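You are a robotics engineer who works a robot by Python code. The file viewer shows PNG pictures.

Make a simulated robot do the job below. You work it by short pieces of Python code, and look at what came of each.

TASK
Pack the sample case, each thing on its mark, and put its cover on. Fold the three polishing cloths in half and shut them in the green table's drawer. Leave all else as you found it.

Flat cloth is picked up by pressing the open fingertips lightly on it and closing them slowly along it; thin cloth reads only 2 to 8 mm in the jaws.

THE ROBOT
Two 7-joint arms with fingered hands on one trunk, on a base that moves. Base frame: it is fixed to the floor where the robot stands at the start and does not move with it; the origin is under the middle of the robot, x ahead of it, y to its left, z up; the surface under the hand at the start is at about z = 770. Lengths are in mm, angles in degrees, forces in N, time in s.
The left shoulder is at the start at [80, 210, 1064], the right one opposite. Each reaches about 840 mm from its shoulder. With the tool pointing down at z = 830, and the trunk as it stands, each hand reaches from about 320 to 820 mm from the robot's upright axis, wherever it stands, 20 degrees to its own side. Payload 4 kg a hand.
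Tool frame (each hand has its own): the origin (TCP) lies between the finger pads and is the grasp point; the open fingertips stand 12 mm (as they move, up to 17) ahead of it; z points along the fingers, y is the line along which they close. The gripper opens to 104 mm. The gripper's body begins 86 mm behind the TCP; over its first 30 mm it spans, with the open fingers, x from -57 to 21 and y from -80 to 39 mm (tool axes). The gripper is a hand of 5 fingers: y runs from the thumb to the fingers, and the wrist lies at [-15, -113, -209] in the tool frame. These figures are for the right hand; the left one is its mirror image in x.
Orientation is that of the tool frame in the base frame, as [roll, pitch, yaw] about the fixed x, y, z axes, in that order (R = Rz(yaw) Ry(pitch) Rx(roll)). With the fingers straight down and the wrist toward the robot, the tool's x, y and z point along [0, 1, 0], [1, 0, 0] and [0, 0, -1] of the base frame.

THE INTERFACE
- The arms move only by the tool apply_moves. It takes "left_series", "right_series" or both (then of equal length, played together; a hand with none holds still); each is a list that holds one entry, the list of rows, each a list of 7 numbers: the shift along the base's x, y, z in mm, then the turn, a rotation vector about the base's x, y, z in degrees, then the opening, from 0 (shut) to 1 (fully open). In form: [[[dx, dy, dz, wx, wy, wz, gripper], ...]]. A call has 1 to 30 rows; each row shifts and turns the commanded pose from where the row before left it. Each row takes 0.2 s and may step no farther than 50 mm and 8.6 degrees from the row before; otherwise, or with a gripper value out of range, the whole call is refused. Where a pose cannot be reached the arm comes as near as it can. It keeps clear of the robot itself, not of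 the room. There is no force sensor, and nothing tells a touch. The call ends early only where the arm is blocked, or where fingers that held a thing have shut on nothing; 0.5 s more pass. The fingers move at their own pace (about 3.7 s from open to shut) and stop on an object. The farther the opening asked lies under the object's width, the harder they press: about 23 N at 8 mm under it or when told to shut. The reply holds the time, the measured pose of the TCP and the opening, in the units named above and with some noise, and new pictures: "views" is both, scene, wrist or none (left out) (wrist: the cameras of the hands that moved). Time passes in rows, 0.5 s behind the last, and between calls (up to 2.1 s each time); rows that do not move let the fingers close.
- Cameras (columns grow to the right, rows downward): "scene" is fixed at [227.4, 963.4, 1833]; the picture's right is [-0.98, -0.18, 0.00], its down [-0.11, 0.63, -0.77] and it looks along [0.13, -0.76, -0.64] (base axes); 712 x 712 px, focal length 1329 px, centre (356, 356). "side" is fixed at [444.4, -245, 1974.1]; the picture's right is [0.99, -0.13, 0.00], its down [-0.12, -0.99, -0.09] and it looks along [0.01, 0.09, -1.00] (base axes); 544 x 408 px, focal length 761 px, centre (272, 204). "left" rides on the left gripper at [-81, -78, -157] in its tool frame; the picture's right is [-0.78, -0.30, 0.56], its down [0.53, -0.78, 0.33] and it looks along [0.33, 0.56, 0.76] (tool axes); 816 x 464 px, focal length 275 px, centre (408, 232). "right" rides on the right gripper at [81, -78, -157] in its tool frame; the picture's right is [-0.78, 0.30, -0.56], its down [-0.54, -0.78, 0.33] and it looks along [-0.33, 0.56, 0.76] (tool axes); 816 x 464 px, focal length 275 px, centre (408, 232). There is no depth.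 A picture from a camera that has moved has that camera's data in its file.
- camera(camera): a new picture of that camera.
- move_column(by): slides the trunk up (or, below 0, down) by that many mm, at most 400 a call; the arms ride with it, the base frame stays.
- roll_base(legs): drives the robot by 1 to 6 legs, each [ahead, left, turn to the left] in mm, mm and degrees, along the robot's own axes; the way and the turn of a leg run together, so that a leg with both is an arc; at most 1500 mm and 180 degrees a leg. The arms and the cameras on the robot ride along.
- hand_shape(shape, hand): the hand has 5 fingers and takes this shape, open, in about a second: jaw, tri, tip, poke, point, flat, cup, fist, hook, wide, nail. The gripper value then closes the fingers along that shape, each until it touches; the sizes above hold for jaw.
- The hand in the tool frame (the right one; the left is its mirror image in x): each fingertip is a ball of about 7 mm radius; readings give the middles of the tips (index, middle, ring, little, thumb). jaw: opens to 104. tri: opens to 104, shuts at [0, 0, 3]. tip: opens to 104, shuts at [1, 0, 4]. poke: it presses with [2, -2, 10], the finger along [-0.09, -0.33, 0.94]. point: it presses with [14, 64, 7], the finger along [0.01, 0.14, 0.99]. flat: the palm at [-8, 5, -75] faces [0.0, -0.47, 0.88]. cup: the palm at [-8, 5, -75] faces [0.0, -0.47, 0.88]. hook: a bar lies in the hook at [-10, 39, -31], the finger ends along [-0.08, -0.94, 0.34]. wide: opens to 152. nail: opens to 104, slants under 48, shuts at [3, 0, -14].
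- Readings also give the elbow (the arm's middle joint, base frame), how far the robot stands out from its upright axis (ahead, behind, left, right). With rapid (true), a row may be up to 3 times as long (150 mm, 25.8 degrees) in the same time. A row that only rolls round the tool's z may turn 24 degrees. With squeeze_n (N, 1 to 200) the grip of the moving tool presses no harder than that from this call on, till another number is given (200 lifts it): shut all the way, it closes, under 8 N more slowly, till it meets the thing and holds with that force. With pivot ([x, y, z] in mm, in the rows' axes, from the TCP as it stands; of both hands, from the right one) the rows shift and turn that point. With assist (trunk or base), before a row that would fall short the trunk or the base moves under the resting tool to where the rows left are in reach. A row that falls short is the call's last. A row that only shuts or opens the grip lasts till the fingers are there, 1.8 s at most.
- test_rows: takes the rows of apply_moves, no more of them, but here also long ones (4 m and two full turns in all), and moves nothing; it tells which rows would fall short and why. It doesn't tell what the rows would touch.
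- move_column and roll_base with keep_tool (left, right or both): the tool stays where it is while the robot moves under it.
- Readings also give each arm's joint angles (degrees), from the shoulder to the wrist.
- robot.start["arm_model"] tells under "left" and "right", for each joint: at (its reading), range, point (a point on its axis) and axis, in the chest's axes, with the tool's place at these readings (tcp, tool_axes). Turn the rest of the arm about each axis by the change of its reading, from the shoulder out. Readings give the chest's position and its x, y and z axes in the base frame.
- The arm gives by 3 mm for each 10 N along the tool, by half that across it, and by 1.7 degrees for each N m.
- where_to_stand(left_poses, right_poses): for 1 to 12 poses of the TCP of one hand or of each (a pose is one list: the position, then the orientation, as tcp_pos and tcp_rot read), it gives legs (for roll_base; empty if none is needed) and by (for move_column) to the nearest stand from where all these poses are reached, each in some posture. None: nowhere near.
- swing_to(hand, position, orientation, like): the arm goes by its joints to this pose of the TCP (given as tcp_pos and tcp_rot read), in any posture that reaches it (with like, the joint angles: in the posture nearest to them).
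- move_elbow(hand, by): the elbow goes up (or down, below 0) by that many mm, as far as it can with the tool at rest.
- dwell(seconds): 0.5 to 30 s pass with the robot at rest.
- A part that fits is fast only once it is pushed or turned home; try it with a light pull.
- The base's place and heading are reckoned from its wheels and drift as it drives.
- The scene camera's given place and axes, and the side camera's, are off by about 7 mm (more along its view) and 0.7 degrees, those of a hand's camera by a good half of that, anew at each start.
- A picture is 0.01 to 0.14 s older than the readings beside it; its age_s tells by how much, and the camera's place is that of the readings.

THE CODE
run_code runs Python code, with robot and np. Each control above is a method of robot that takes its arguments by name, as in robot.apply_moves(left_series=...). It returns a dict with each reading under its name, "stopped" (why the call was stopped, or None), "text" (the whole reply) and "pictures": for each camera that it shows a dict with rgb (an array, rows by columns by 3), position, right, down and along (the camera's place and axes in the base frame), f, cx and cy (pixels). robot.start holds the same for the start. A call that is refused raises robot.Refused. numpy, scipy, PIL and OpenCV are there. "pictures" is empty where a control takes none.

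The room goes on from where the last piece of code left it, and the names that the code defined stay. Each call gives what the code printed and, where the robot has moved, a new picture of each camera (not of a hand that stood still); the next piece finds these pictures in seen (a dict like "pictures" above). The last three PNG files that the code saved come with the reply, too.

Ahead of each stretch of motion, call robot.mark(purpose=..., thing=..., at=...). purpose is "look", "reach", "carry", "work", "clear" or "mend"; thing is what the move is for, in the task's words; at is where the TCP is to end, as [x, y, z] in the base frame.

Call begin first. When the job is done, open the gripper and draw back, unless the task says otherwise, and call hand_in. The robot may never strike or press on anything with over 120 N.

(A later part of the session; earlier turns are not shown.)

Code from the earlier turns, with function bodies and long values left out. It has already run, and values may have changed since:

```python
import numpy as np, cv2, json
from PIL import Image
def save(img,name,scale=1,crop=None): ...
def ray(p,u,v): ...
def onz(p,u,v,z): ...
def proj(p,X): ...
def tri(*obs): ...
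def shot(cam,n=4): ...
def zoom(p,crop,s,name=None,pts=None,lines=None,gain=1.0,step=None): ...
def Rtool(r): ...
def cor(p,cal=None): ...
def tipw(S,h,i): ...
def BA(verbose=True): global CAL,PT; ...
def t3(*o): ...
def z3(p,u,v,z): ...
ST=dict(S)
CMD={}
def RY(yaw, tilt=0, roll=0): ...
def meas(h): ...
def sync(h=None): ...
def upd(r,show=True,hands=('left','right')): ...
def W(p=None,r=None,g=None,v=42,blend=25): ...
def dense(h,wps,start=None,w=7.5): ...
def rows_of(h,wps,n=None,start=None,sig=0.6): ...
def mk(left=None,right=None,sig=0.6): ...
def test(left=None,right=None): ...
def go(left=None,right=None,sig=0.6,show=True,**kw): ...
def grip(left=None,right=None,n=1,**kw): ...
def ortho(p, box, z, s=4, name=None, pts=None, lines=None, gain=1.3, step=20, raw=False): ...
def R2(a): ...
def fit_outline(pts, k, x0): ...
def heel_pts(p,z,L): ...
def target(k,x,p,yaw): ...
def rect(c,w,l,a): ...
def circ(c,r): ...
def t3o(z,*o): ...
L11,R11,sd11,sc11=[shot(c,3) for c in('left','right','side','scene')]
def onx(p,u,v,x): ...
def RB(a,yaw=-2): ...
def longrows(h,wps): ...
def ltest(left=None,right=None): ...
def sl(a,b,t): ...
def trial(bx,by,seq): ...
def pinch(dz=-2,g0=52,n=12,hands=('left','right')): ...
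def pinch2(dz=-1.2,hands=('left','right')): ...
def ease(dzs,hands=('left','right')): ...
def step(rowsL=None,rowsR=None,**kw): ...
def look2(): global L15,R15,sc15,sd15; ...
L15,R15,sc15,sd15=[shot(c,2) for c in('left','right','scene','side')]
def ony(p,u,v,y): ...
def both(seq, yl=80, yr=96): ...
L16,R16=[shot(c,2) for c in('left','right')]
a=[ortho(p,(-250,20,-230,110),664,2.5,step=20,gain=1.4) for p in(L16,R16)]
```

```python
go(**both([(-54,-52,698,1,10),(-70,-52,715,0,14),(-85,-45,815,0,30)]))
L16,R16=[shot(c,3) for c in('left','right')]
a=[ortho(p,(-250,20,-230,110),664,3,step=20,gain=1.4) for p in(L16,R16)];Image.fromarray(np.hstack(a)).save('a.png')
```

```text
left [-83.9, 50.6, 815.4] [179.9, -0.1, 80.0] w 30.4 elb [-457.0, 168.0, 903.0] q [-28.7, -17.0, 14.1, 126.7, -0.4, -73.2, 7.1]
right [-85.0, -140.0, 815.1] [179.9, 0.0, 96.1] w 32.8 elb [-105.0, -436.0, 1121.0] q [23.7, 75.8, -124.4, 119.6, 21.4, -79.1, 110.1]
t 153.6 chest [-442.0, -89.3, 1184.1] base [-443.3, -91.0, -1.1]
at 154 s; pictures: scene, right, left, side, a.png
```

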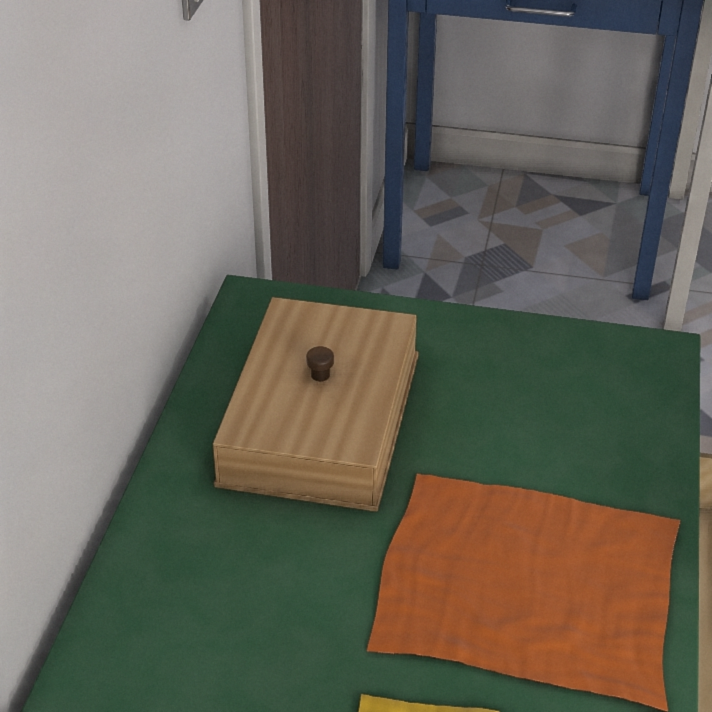

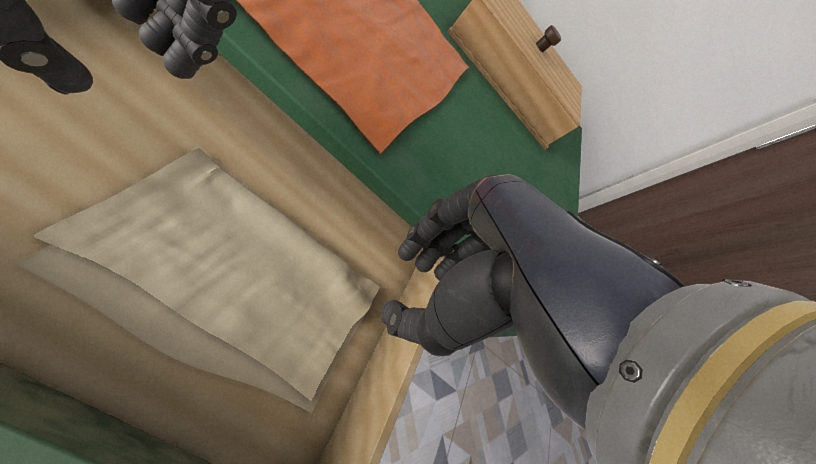

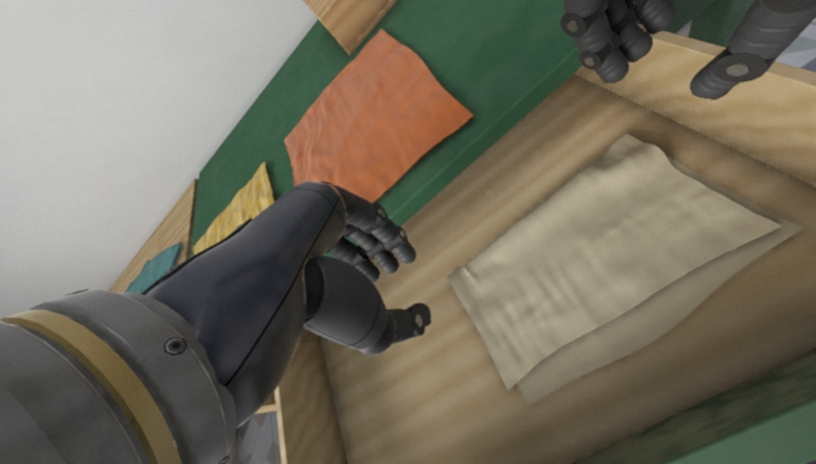

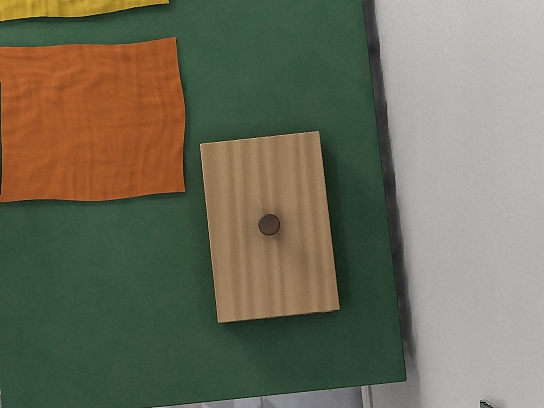

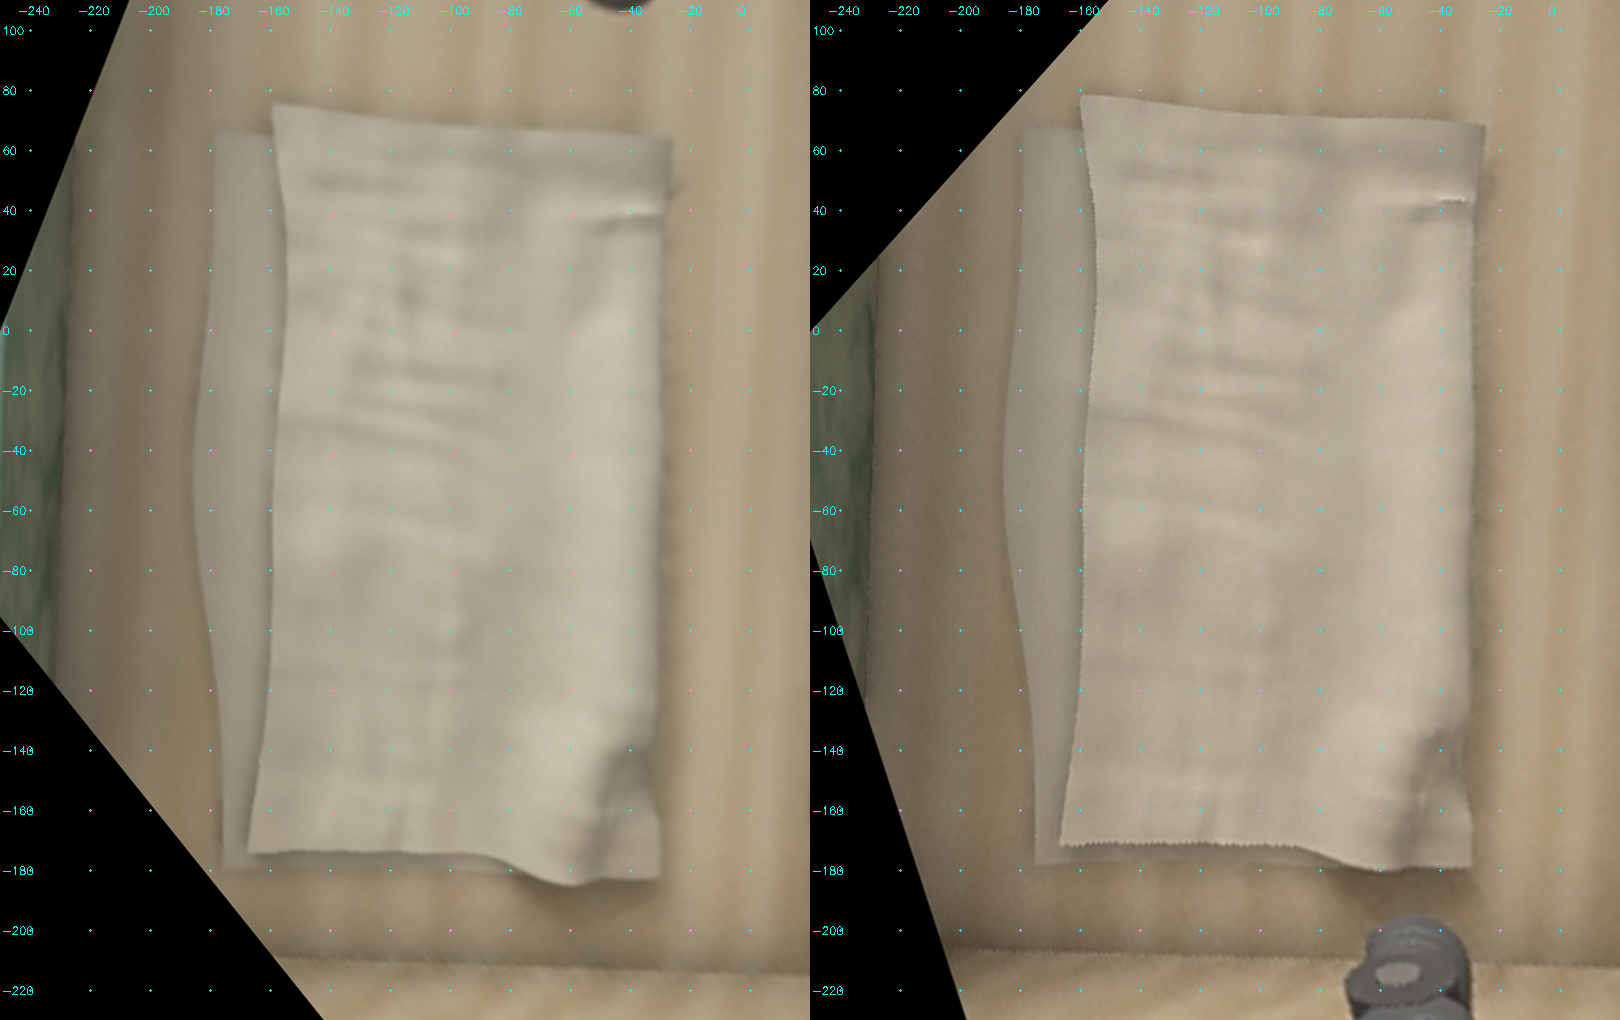

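```python
robot.mark(purpose='reach',thing='the orange polishing cloth',at=[199,136,782])
sync()
pl_,pr_=np.array([199.5,136.]),np.array([187.3,-54.5])
go(left=[W([-50,70,850],None,45,v=35),W([*pl_,850],RY(77.8,0.3),62,v=40),W([*pl_,812],v=20)],right=[W([-52,-120,850],None,45,v=35),W([*pr_,850],RY(93.8,0.3),62,v=40),W([*pr_,812],v=20)])
L17,R17,sd17,sc17=[shot(c,2) for c in('left','right','side','scene')]
TT=np.array([tipw(ST,h,i) for h in('left','right') for i in range(5)]);print(TT)
zoom(sc17,(350,400,712,712),4,'a.png',gain=1.3,pts=proj(cor(sc17),TT))
a=[ortho(p,(10,370,-120,200),775,1.7,step=20) for p in(L17,R17,sd11)];Image.fromarray(np.hstack(a)).save('b.png')
```

```text
left [200.0, 136.2, 811.7] [179.7, 0.1, 77.7] w 60.5 elb [-187.0, 85.0, 942.0] q [-7.8, 39.7, 27.4, 66.1, 1.2, -69.2, -30.9]
right [187.3, -54.1, 810.8] [179.7, 0.1, 94.0] w 59.7 elb [-73.0, -321.0, 1122.0] q [-0.2, 77.2, -105.3, 53.9, 50.6, -51.4, 70.7]
t 156.5 chest [-440.1, -88.7, 1183.7] base [-443.3, -91.0, -1.1]
[[236.3 122.5 808.1]
 [239.7 139.1 807.8]
 [243.2 154.9 811.4]
 [248.5 170.  823.1]
 [161.5 144.7 808.5]
 [223.5 -46.1 806.5]
 [225.1 -62.7 807.7]
 [227.2 -79.7 811.3]
 [231.2 -94.9 823. ]
 [148.5 -57.4 808.6]]
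at 157 s; pictures: scene, right, left, side, a.png, b.png
```

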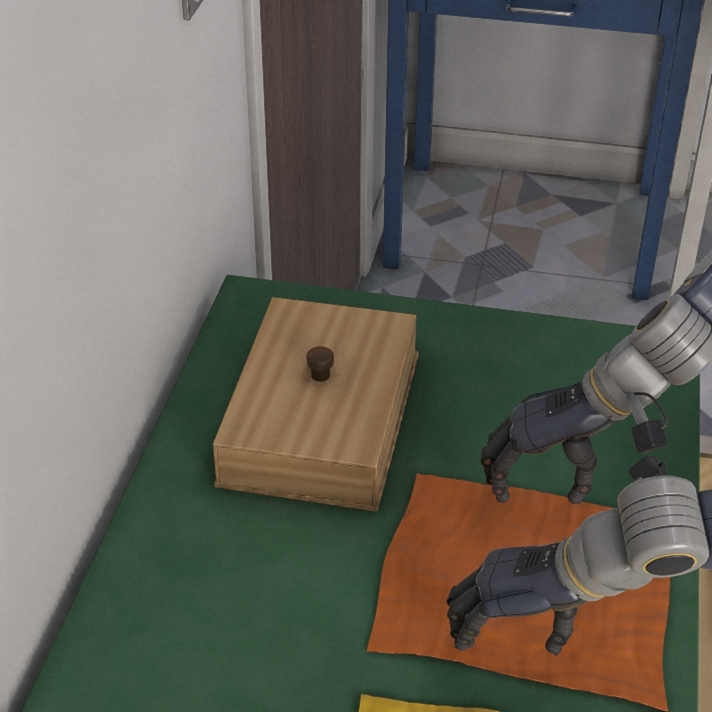

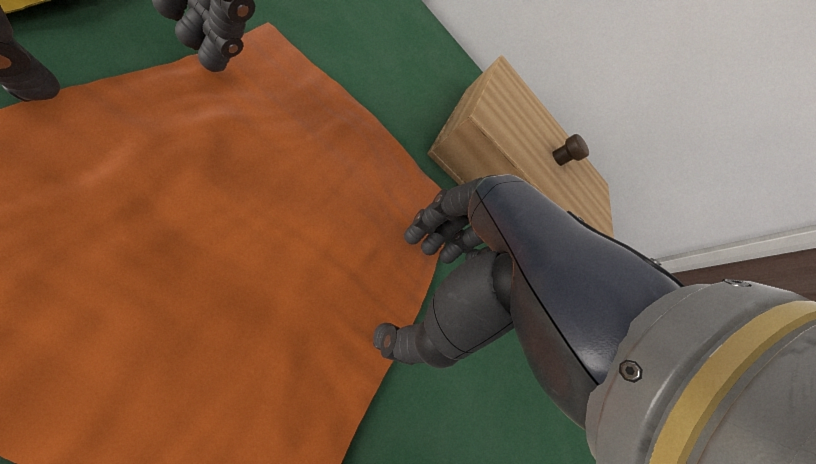

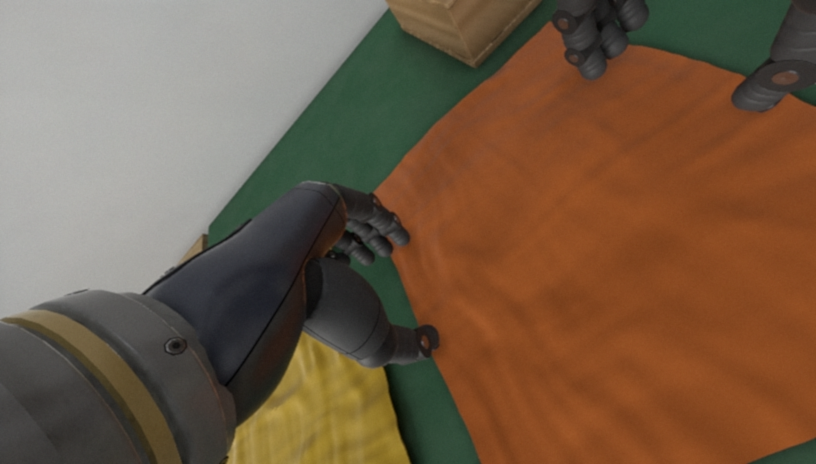

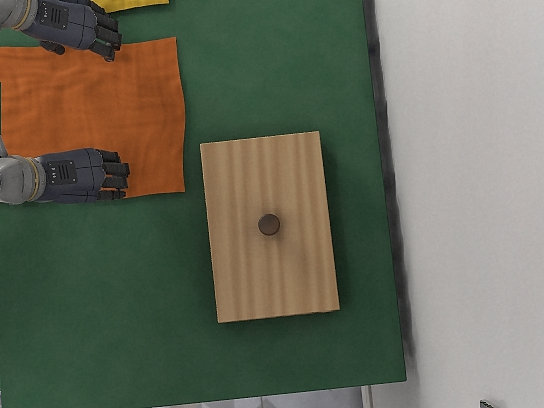

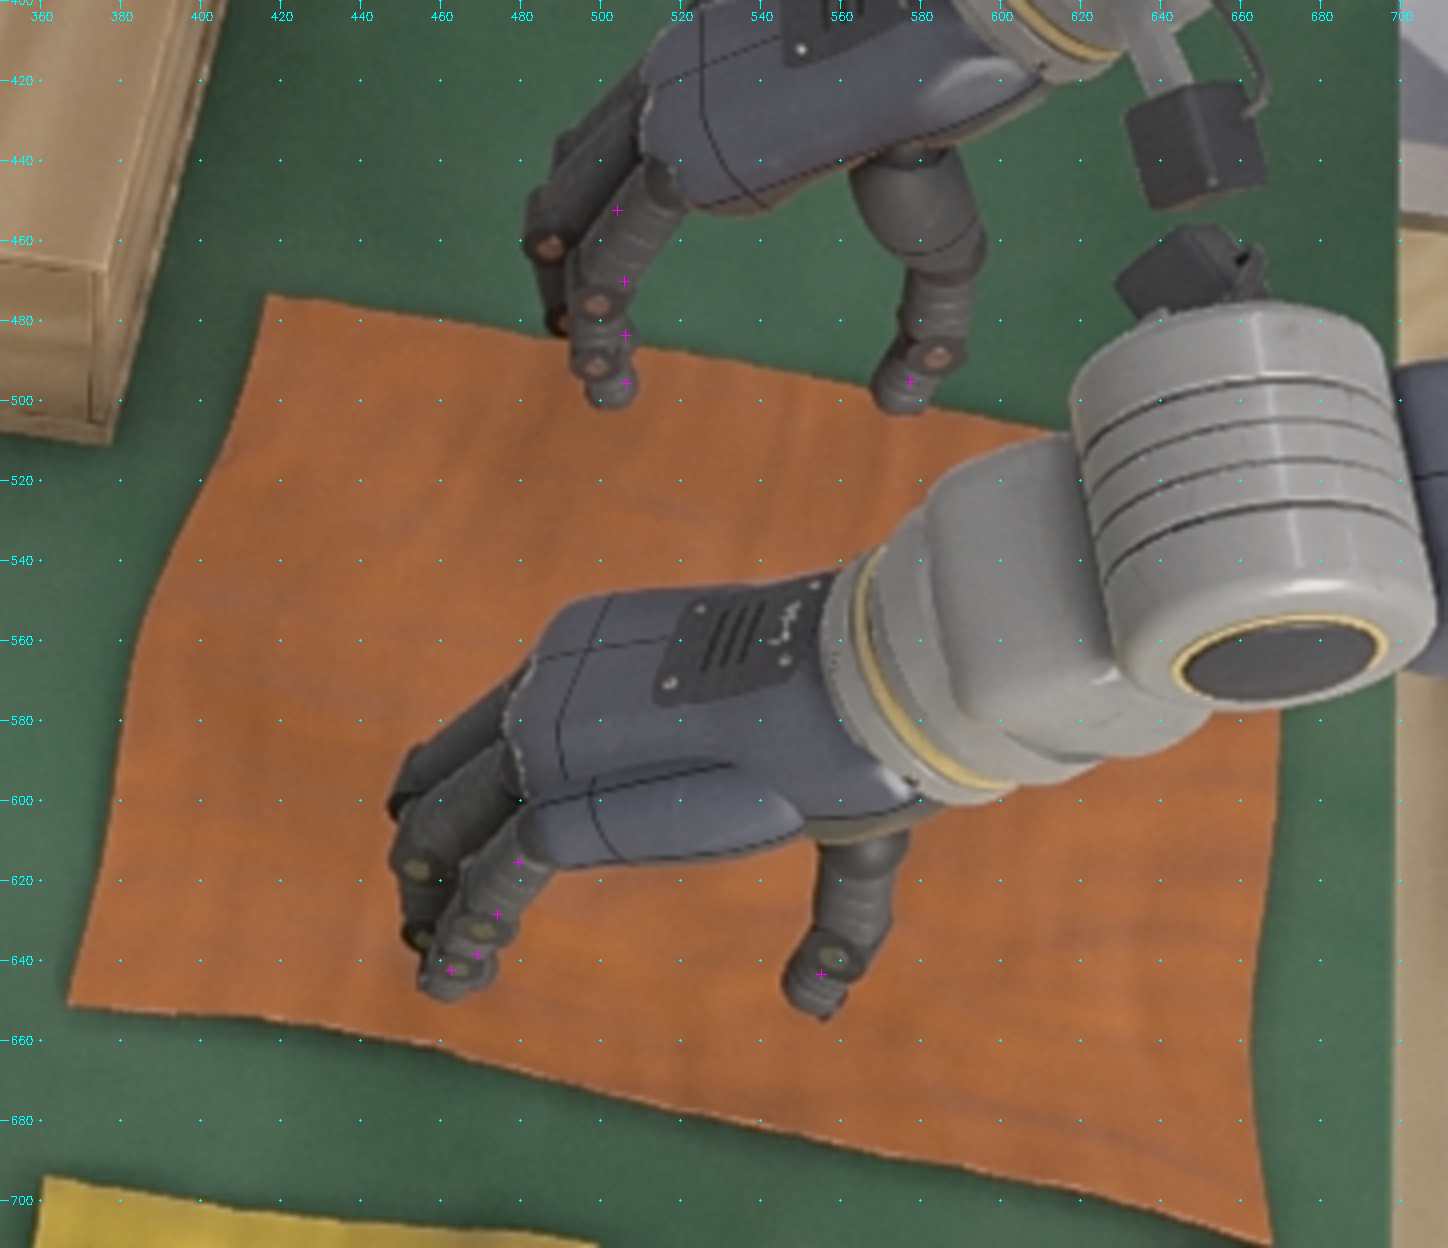

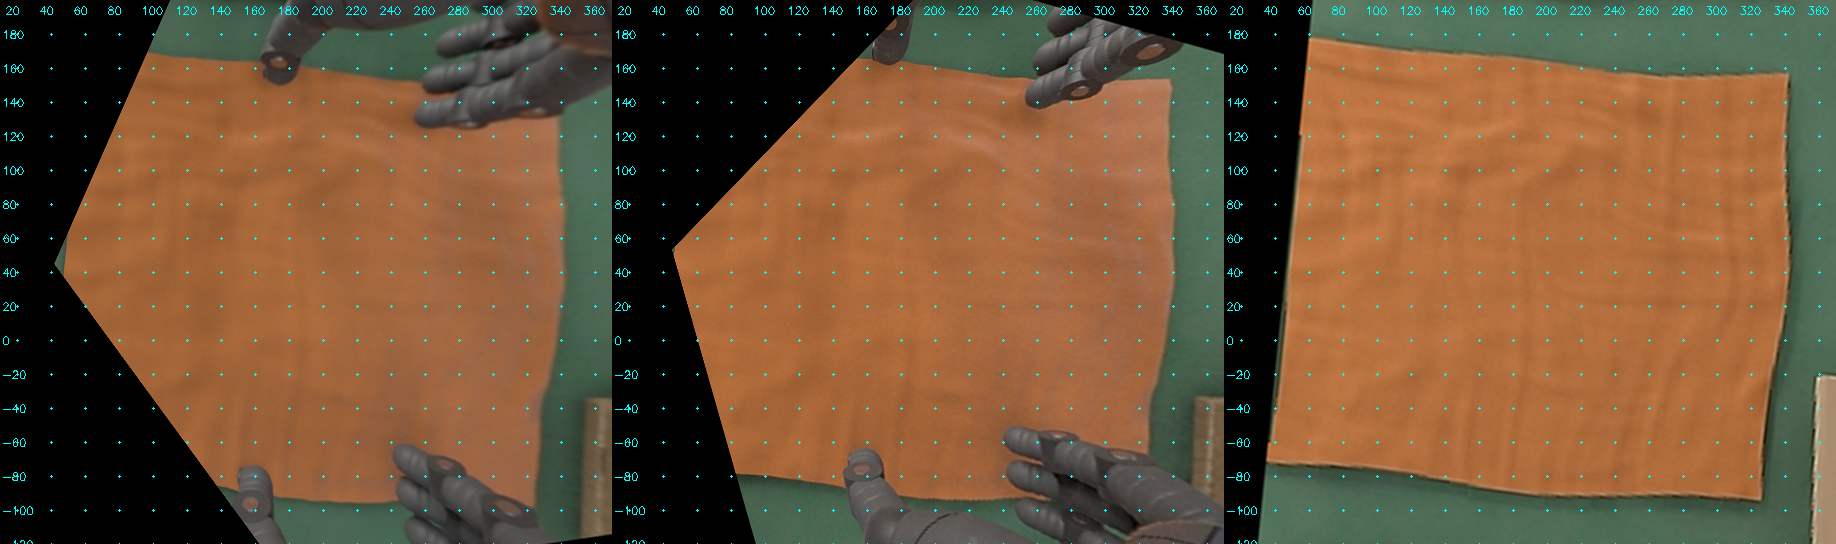

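```python
def gather(z0=780.4,z1=779.3,gstop=0):
    H=('left','right')
    for k in range(8):
        g={h:min(CMD[h][2]*104,ST[h+'_grip_width']+1) for h in H}
        n=int(np.ceil((max(g.values())-gstop)/3.5));R_={}
        for h in H:
            z=CMD[h][0][2];rows=[]
            for i in range(n):
                gi=max(gstop,g[h]-3.5*(i+1));zi=z1+(z0-z1)*gi/62
                rows.append([0,0,zi-z,gi]);z=zi
            if gstop==0: rows+=[[0,0,0,0]]*2
            R_[h]=rows
        r=step(R_['left'],R_['right'])
        if not r['stopped']: break
sync()
pl_,pr_=np.array([202.5,130.]),np.array([187,-61.])
go(left=[W([*pl_,793],v=15),W([*pl_,780.6],v=5)],right=[W([*pr_,793],v=15),W([*pr_,780.6],v=5)])
robot.mark(purpose='work',thing='the orange polishing cloth',at=[202,130,780])
gather()
def look3(crop):
    global L15,R15,sc15,sd15
    L15,R15,sc15,sd15=[shot(c,2) for c in('left','right','scene','side')]
    zoom(sc15,crop,3.5,'a.png',gain=1.3)
    a=zoom(L15,(300,170,520,400),3.5,gain=1.4);b=zoom(R15,(300,170,520,400),3.5,gain=1.4);Image.fromarray(np.hstack([a,b])).save('b.png')
look3((350,400,712,712))
ortho(sd15,(10,370,-120,200),775,3,'c.png')
```

```text
left [202.6, 130.0, 782.1] [179.6, 0.1, 77.7] w 60.5 elb [-193.0, 85.0, 939.0] q [-8.0, 38.4, 27.3, 61.7, 1.8, -63.6, -31.0]
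right [186.5, -61.3, 781.8] [179.7, 0.0, 94.0] w 60.1 elb [-76.0, -319.0, 1109.0] q [-0.5, 74.3, -107.3, 51.2, 49.0, -47.8, 71.8]
t 158.2 chest [-440.8, -89.0, 1184.5] base [-443.3, -91.0, -1.1]
left err [0.1 0.  1.5] 0.1
left [202.6, 128.8, 782.1] 179.3 w 6.6 err [ 0.1 -1.2  2.8] tips [[12.5, 3.9], [7.2, 1.2], [7.0, -0.4], [-0.1, 0.1]]
right [186.8, -62.0, 782.0] 179.5 w 5.1 err [-0.2 -1.   2.7] tips [[11.7, 4.2], [7.4, 2.2], [5.3, 0.7], [-0.7, 0.5]]
at 165 s; pictures: scene, right, left, side, a.png, b.png, c.png
```

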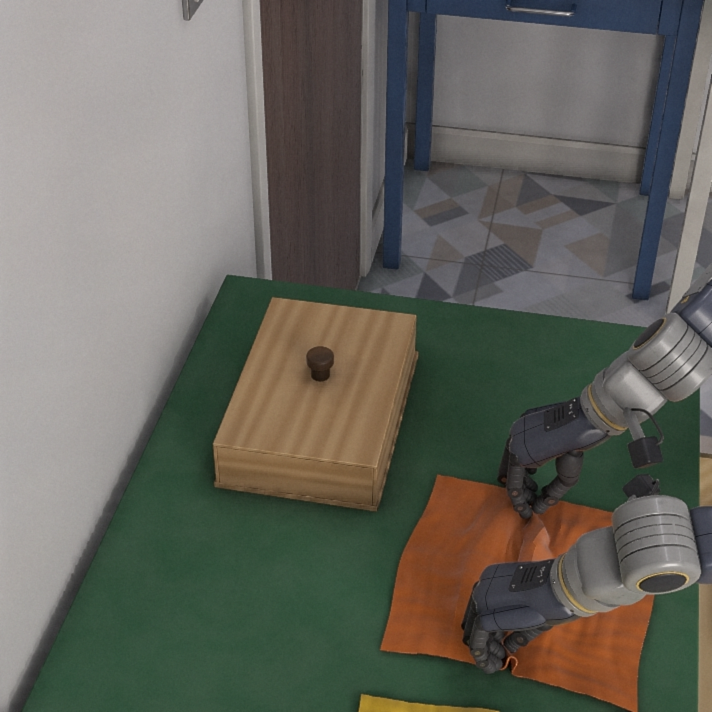

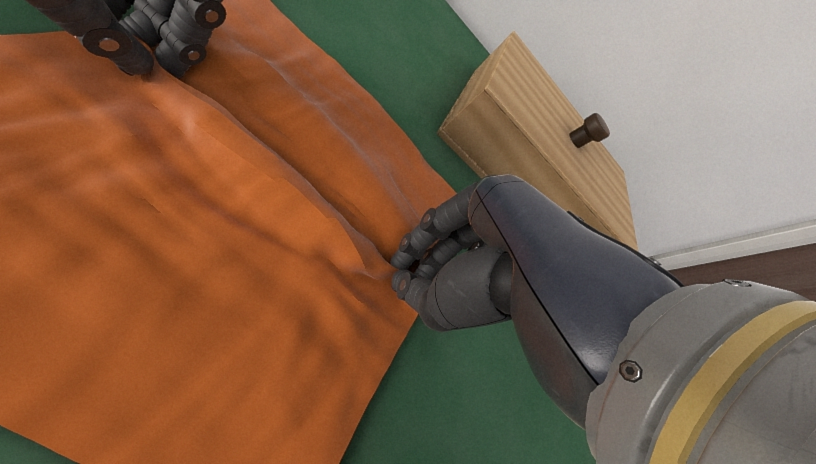

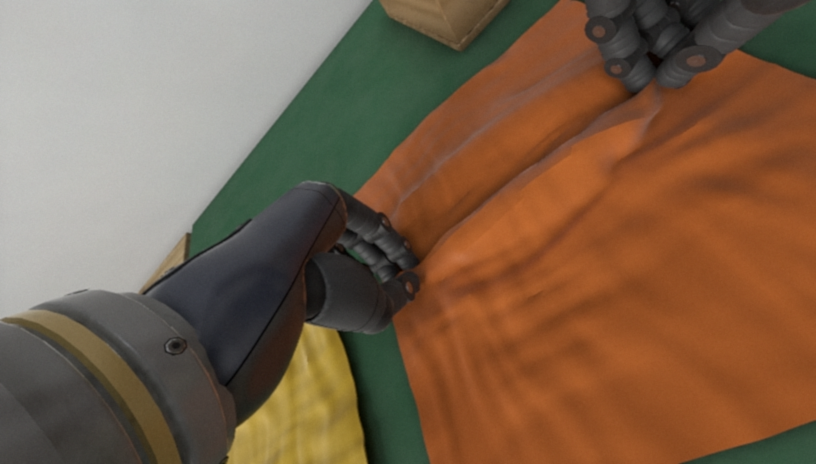

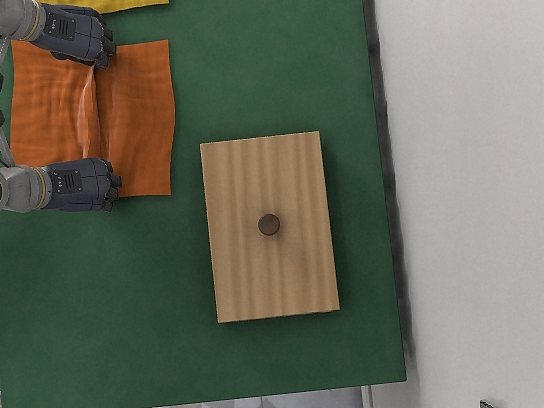

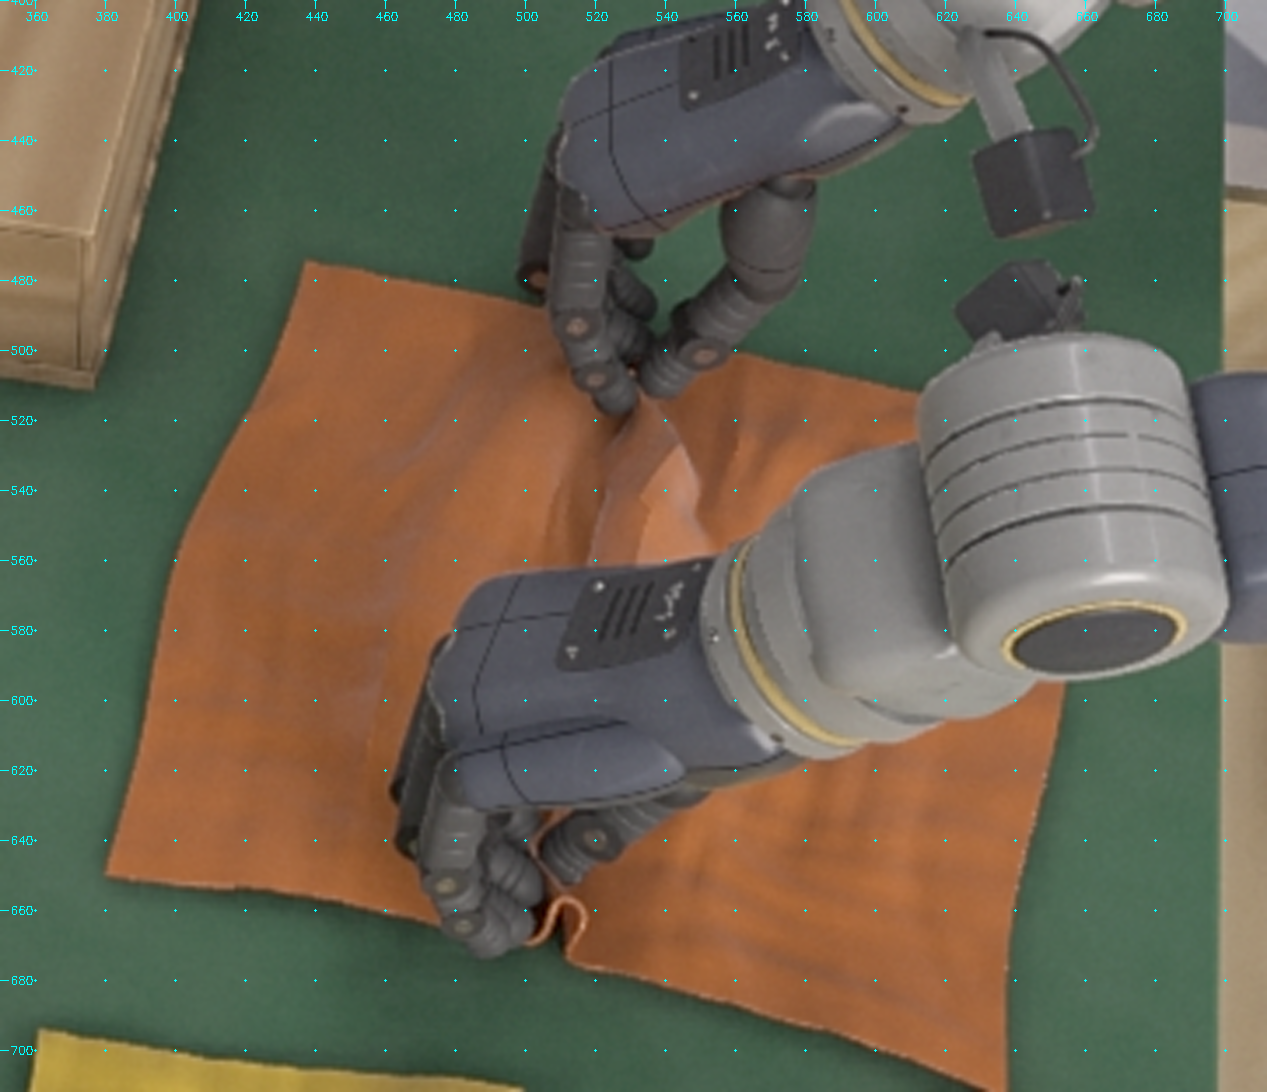

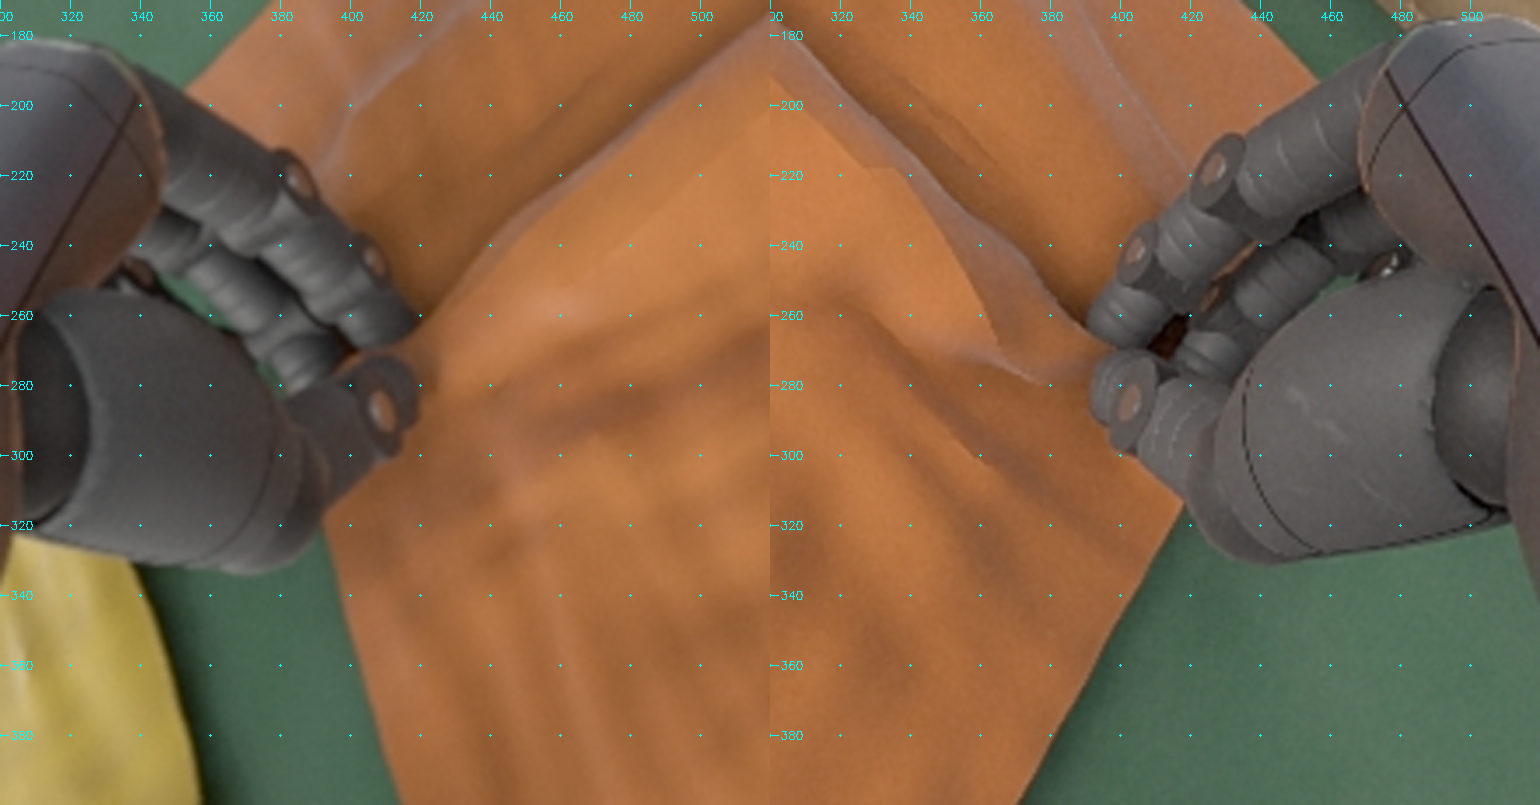

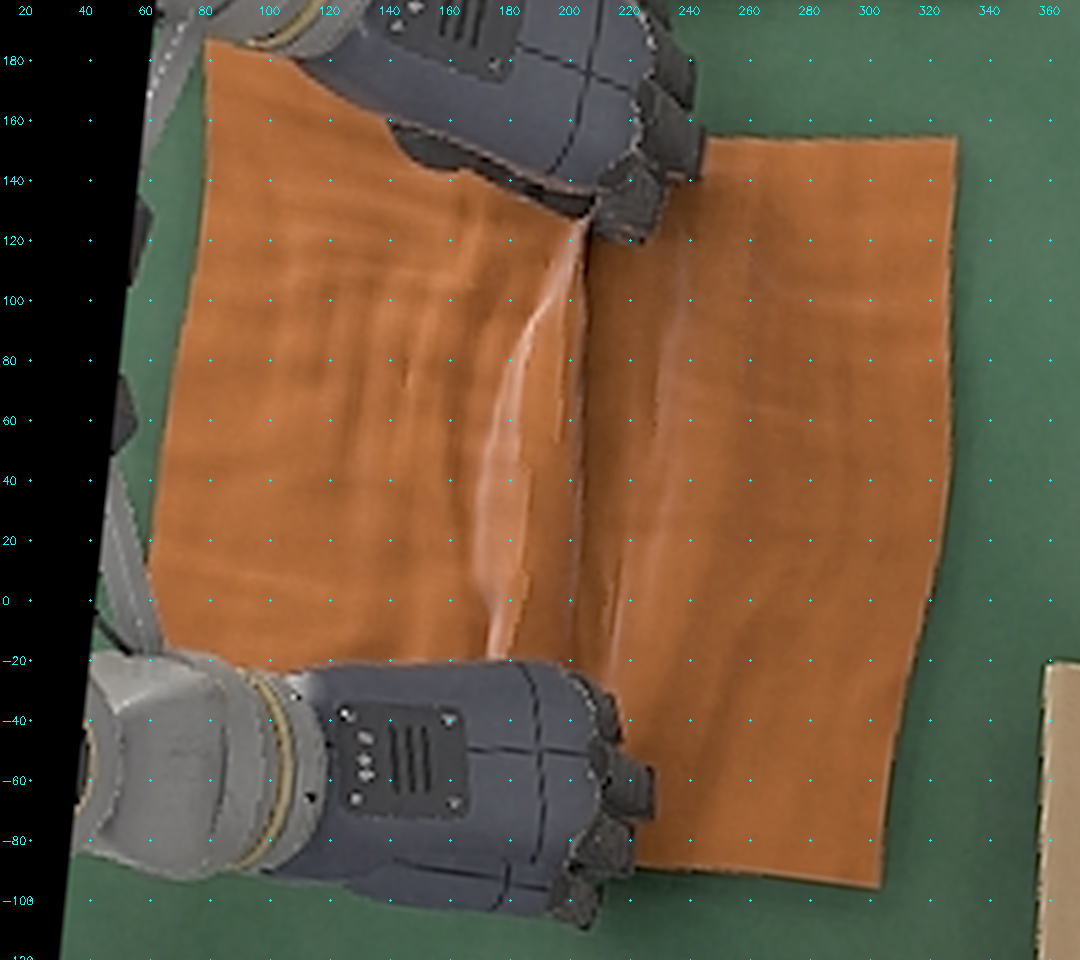

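```python
robot.mark(purpose='work',thing='fold the orange polishing cloth',at=[160,110,950])
for h in('left','right'): CMD[h][0][:2]=meas(h)[0][:2]
pl,pr=CMD['left'][0].copy(),CMD['right'][0].copy()
go(left=[W(pl+[0,0,18],v=7),W(pl+[-3,0,130],v=20),W(pl+[-40,-15,170],v=20)],right=[W(pr+[0,0,18],v=7),W(pr+[-3,0,130],v=20),W(pr+[-40,-15,170],v=20)])
L15,R15,sc15,sd15=[shot(c,2) for c in('left','right','scene','side')]
zoom(sc15,(450,350,712,712),3,'a.png',gain=1.3)
```

```text
left [162.3, 115.5, 947.8] [179.7, 0.1, 77.7] w 3.9 elb [-163.0, 74.0, 962.0] q [-10.3, 46.2, 23.5, 85.4, -2.7, -93.8, -24.5]
right [146.9, -76.0, 949.1] [-180.0, 0.0, 94.0] w 3.1 elb [-76.0, -376.0, 1204.0] q [10.4, 93.5, -99.2, 76.7, 60.3, -66.3, 71.1]
t 168.5 chest [-440.1, -89.0, 1182.6] base [-443.3, -91.0, -1.1]
left err [-0.3  1.7 -1.5] 0.0
at 170 s; pictures: scene, right, left, side, a.png
```

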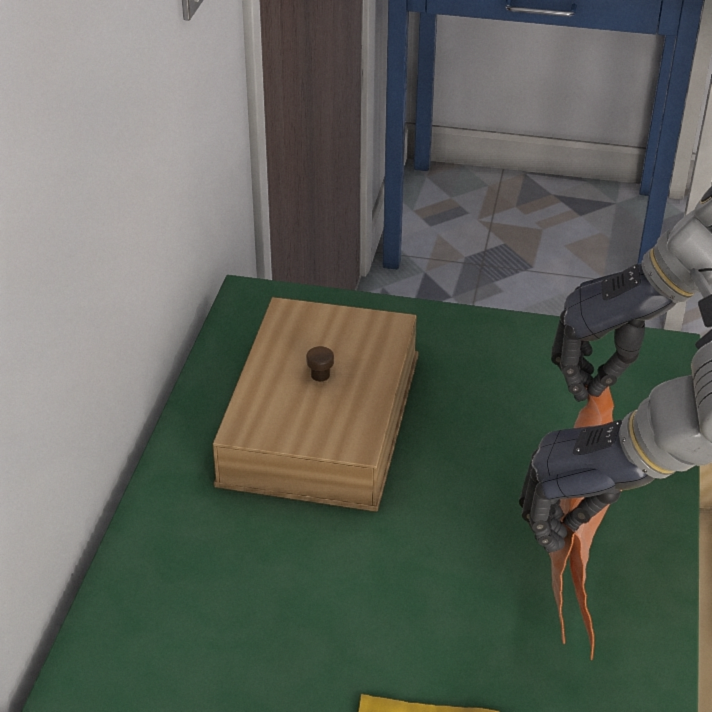

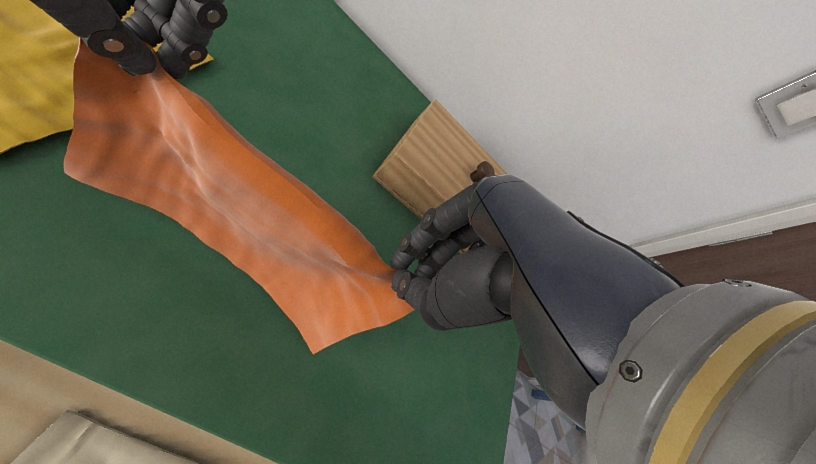

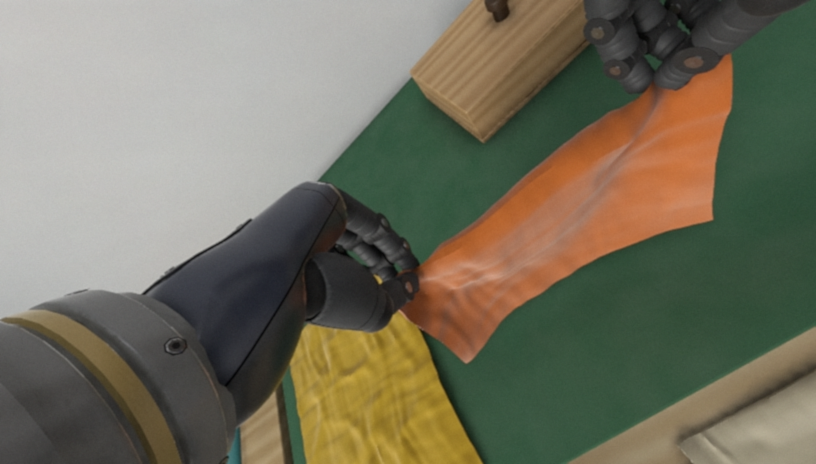

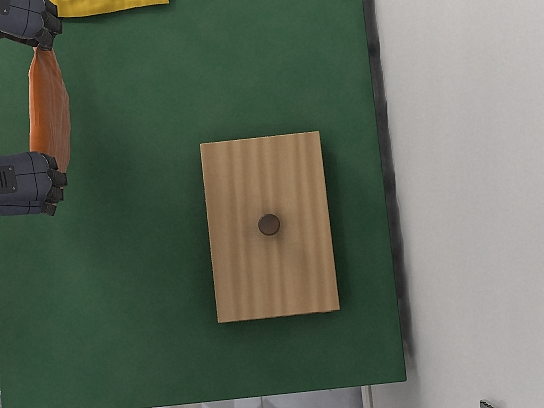

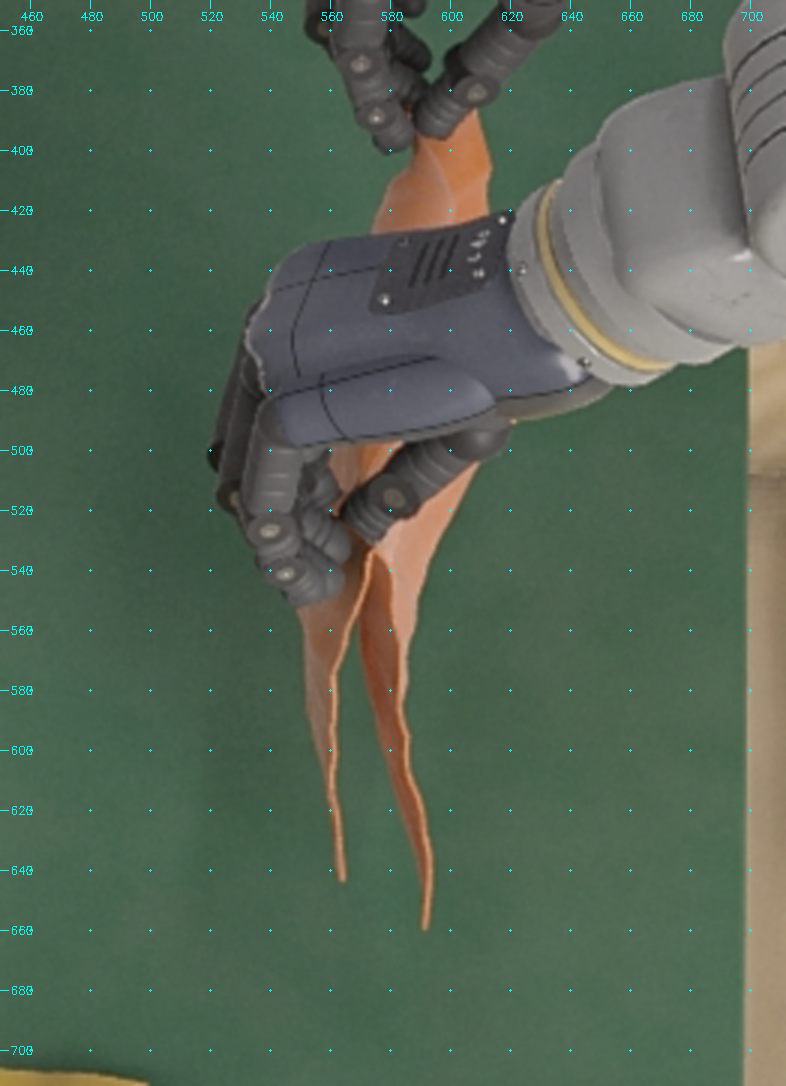

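```python
print(ony(sc15,592,660,150),ony(sc15,564,644,145))
sync();d=CMD['left'][0]-CMD['right'][0];n_=np.linalg.norm(d[:2]);DH=np.array([np.sin(np.radians(2)),np.cos(np.radians(2)),0])*n_;print(n_)
seq=[(20,-25,955,0,28),(-55,-42,940,-6,28),(-135,-48,880,-12,24),(-200,-47,836,-12,16),(-203,-47,822,-12,12),(-176,-48,800,-12,14),(-92,-51,718,-9,16),(-62,-52,696,-3,10),(-53,-52,690,1,6)]
r=ltest(**both(seq))
if 'every row' in r['text']:
    robot.mark(purpose='carry',thing='the orange polishing cloth',at=[-50,44,690])
    go(**both(seq[:4]))
    L16,R16=[shot(c,2) for c in('left','right')]
    zoom(L16,(300,0,816,464),2,'a.png',gain=1.4)
```

```text
[125.4 150.  798.4] [153.5 145.  810.3]
192.11821881331298
['every row is in reach', 'left fingertips at the last pose, as now bent (base frame): [[-39.0, 36.0, 687.0], [-41.0, 53.0, 689.0], [-40.0, 70.0, 691.0], [-37.0, 85.0, 703.0], [-51.0, 43.0, 691.0]]']
left [-196.9, 48.5, 837.3] [-168.1, 2.2, 80.6] w 3.9 elb [-464.0, 268.0, 943.0] q [-57.6, -33.3, 25.7, 141.5, 3.4, -87.6, 30.6]
right [-203.8, -143.3, 836.0] [-168.4, -1.3, 95.5] w 3.1 elb [-91.0, -403.0, 1121.0] q [16.7, 75.7, -124.4, 133.4, 32.6, -88.9, 122.3]
t 174.1 chest [-442.4, -89.0, 1184.0] base [-443.3, -91.0, -1.1]
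at 176 s; pictures: scene, right, left, side, a.png
```

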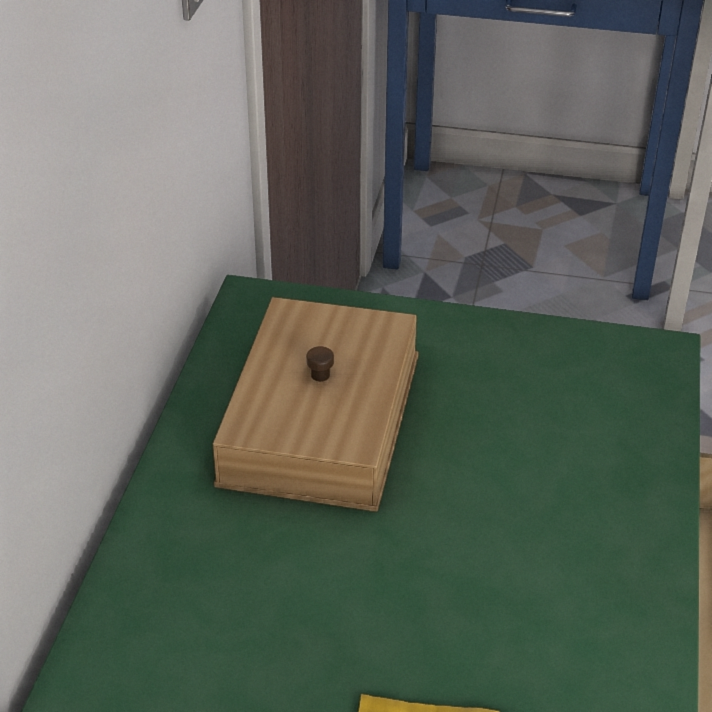

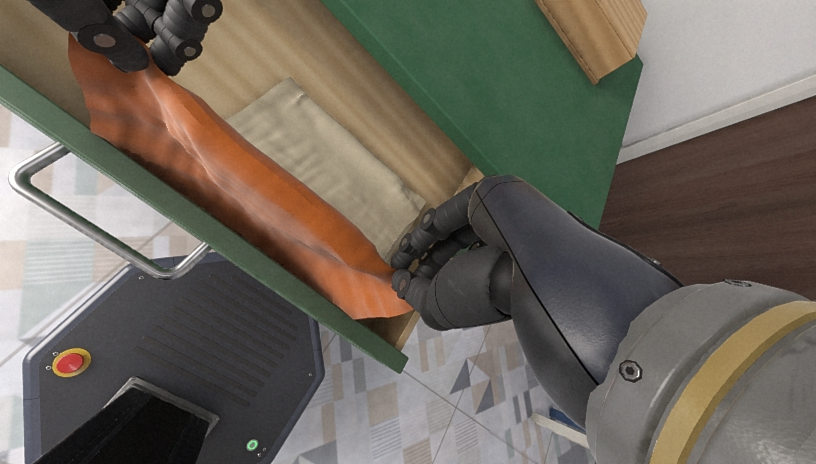

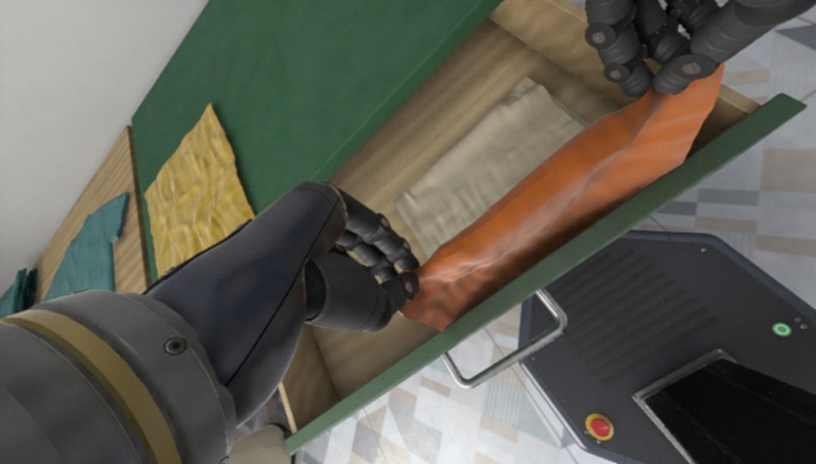

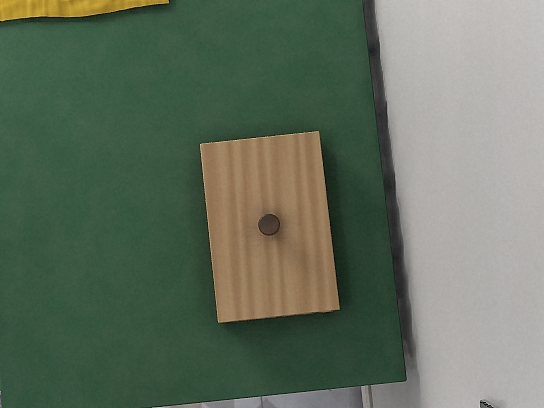

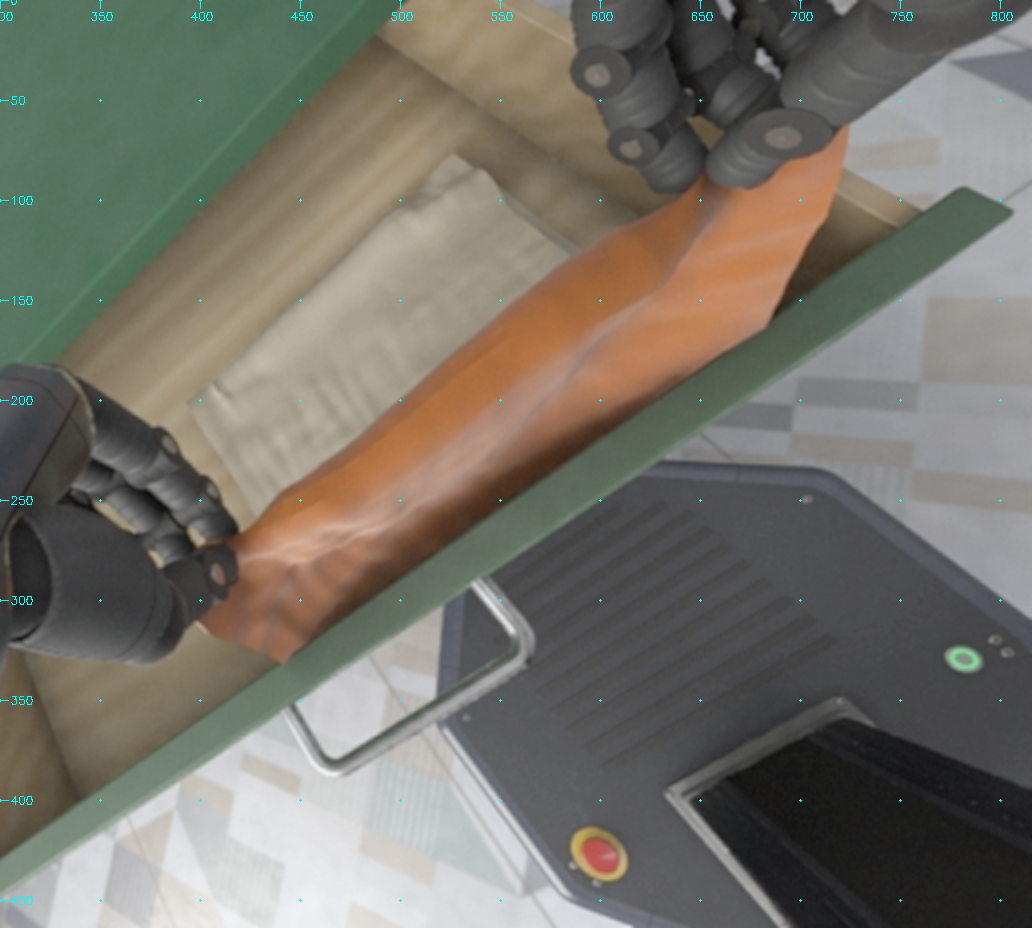

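```python
import inspect
L15,R15,sc15,sd15=[shot(c,2) for c in('left','right','scene','side')]
Image.fromarray(np.vstack([L15['rgb'],R15['rgb']])).save('a.png')
Image.fromarray(sc15['rgb']).save('b.png')
Image.fromarray(sd15['rgb']).resize((1088,816)).save('c.png')
```

```text
at 176 s; pictures: a.png, b.png, c.png
```

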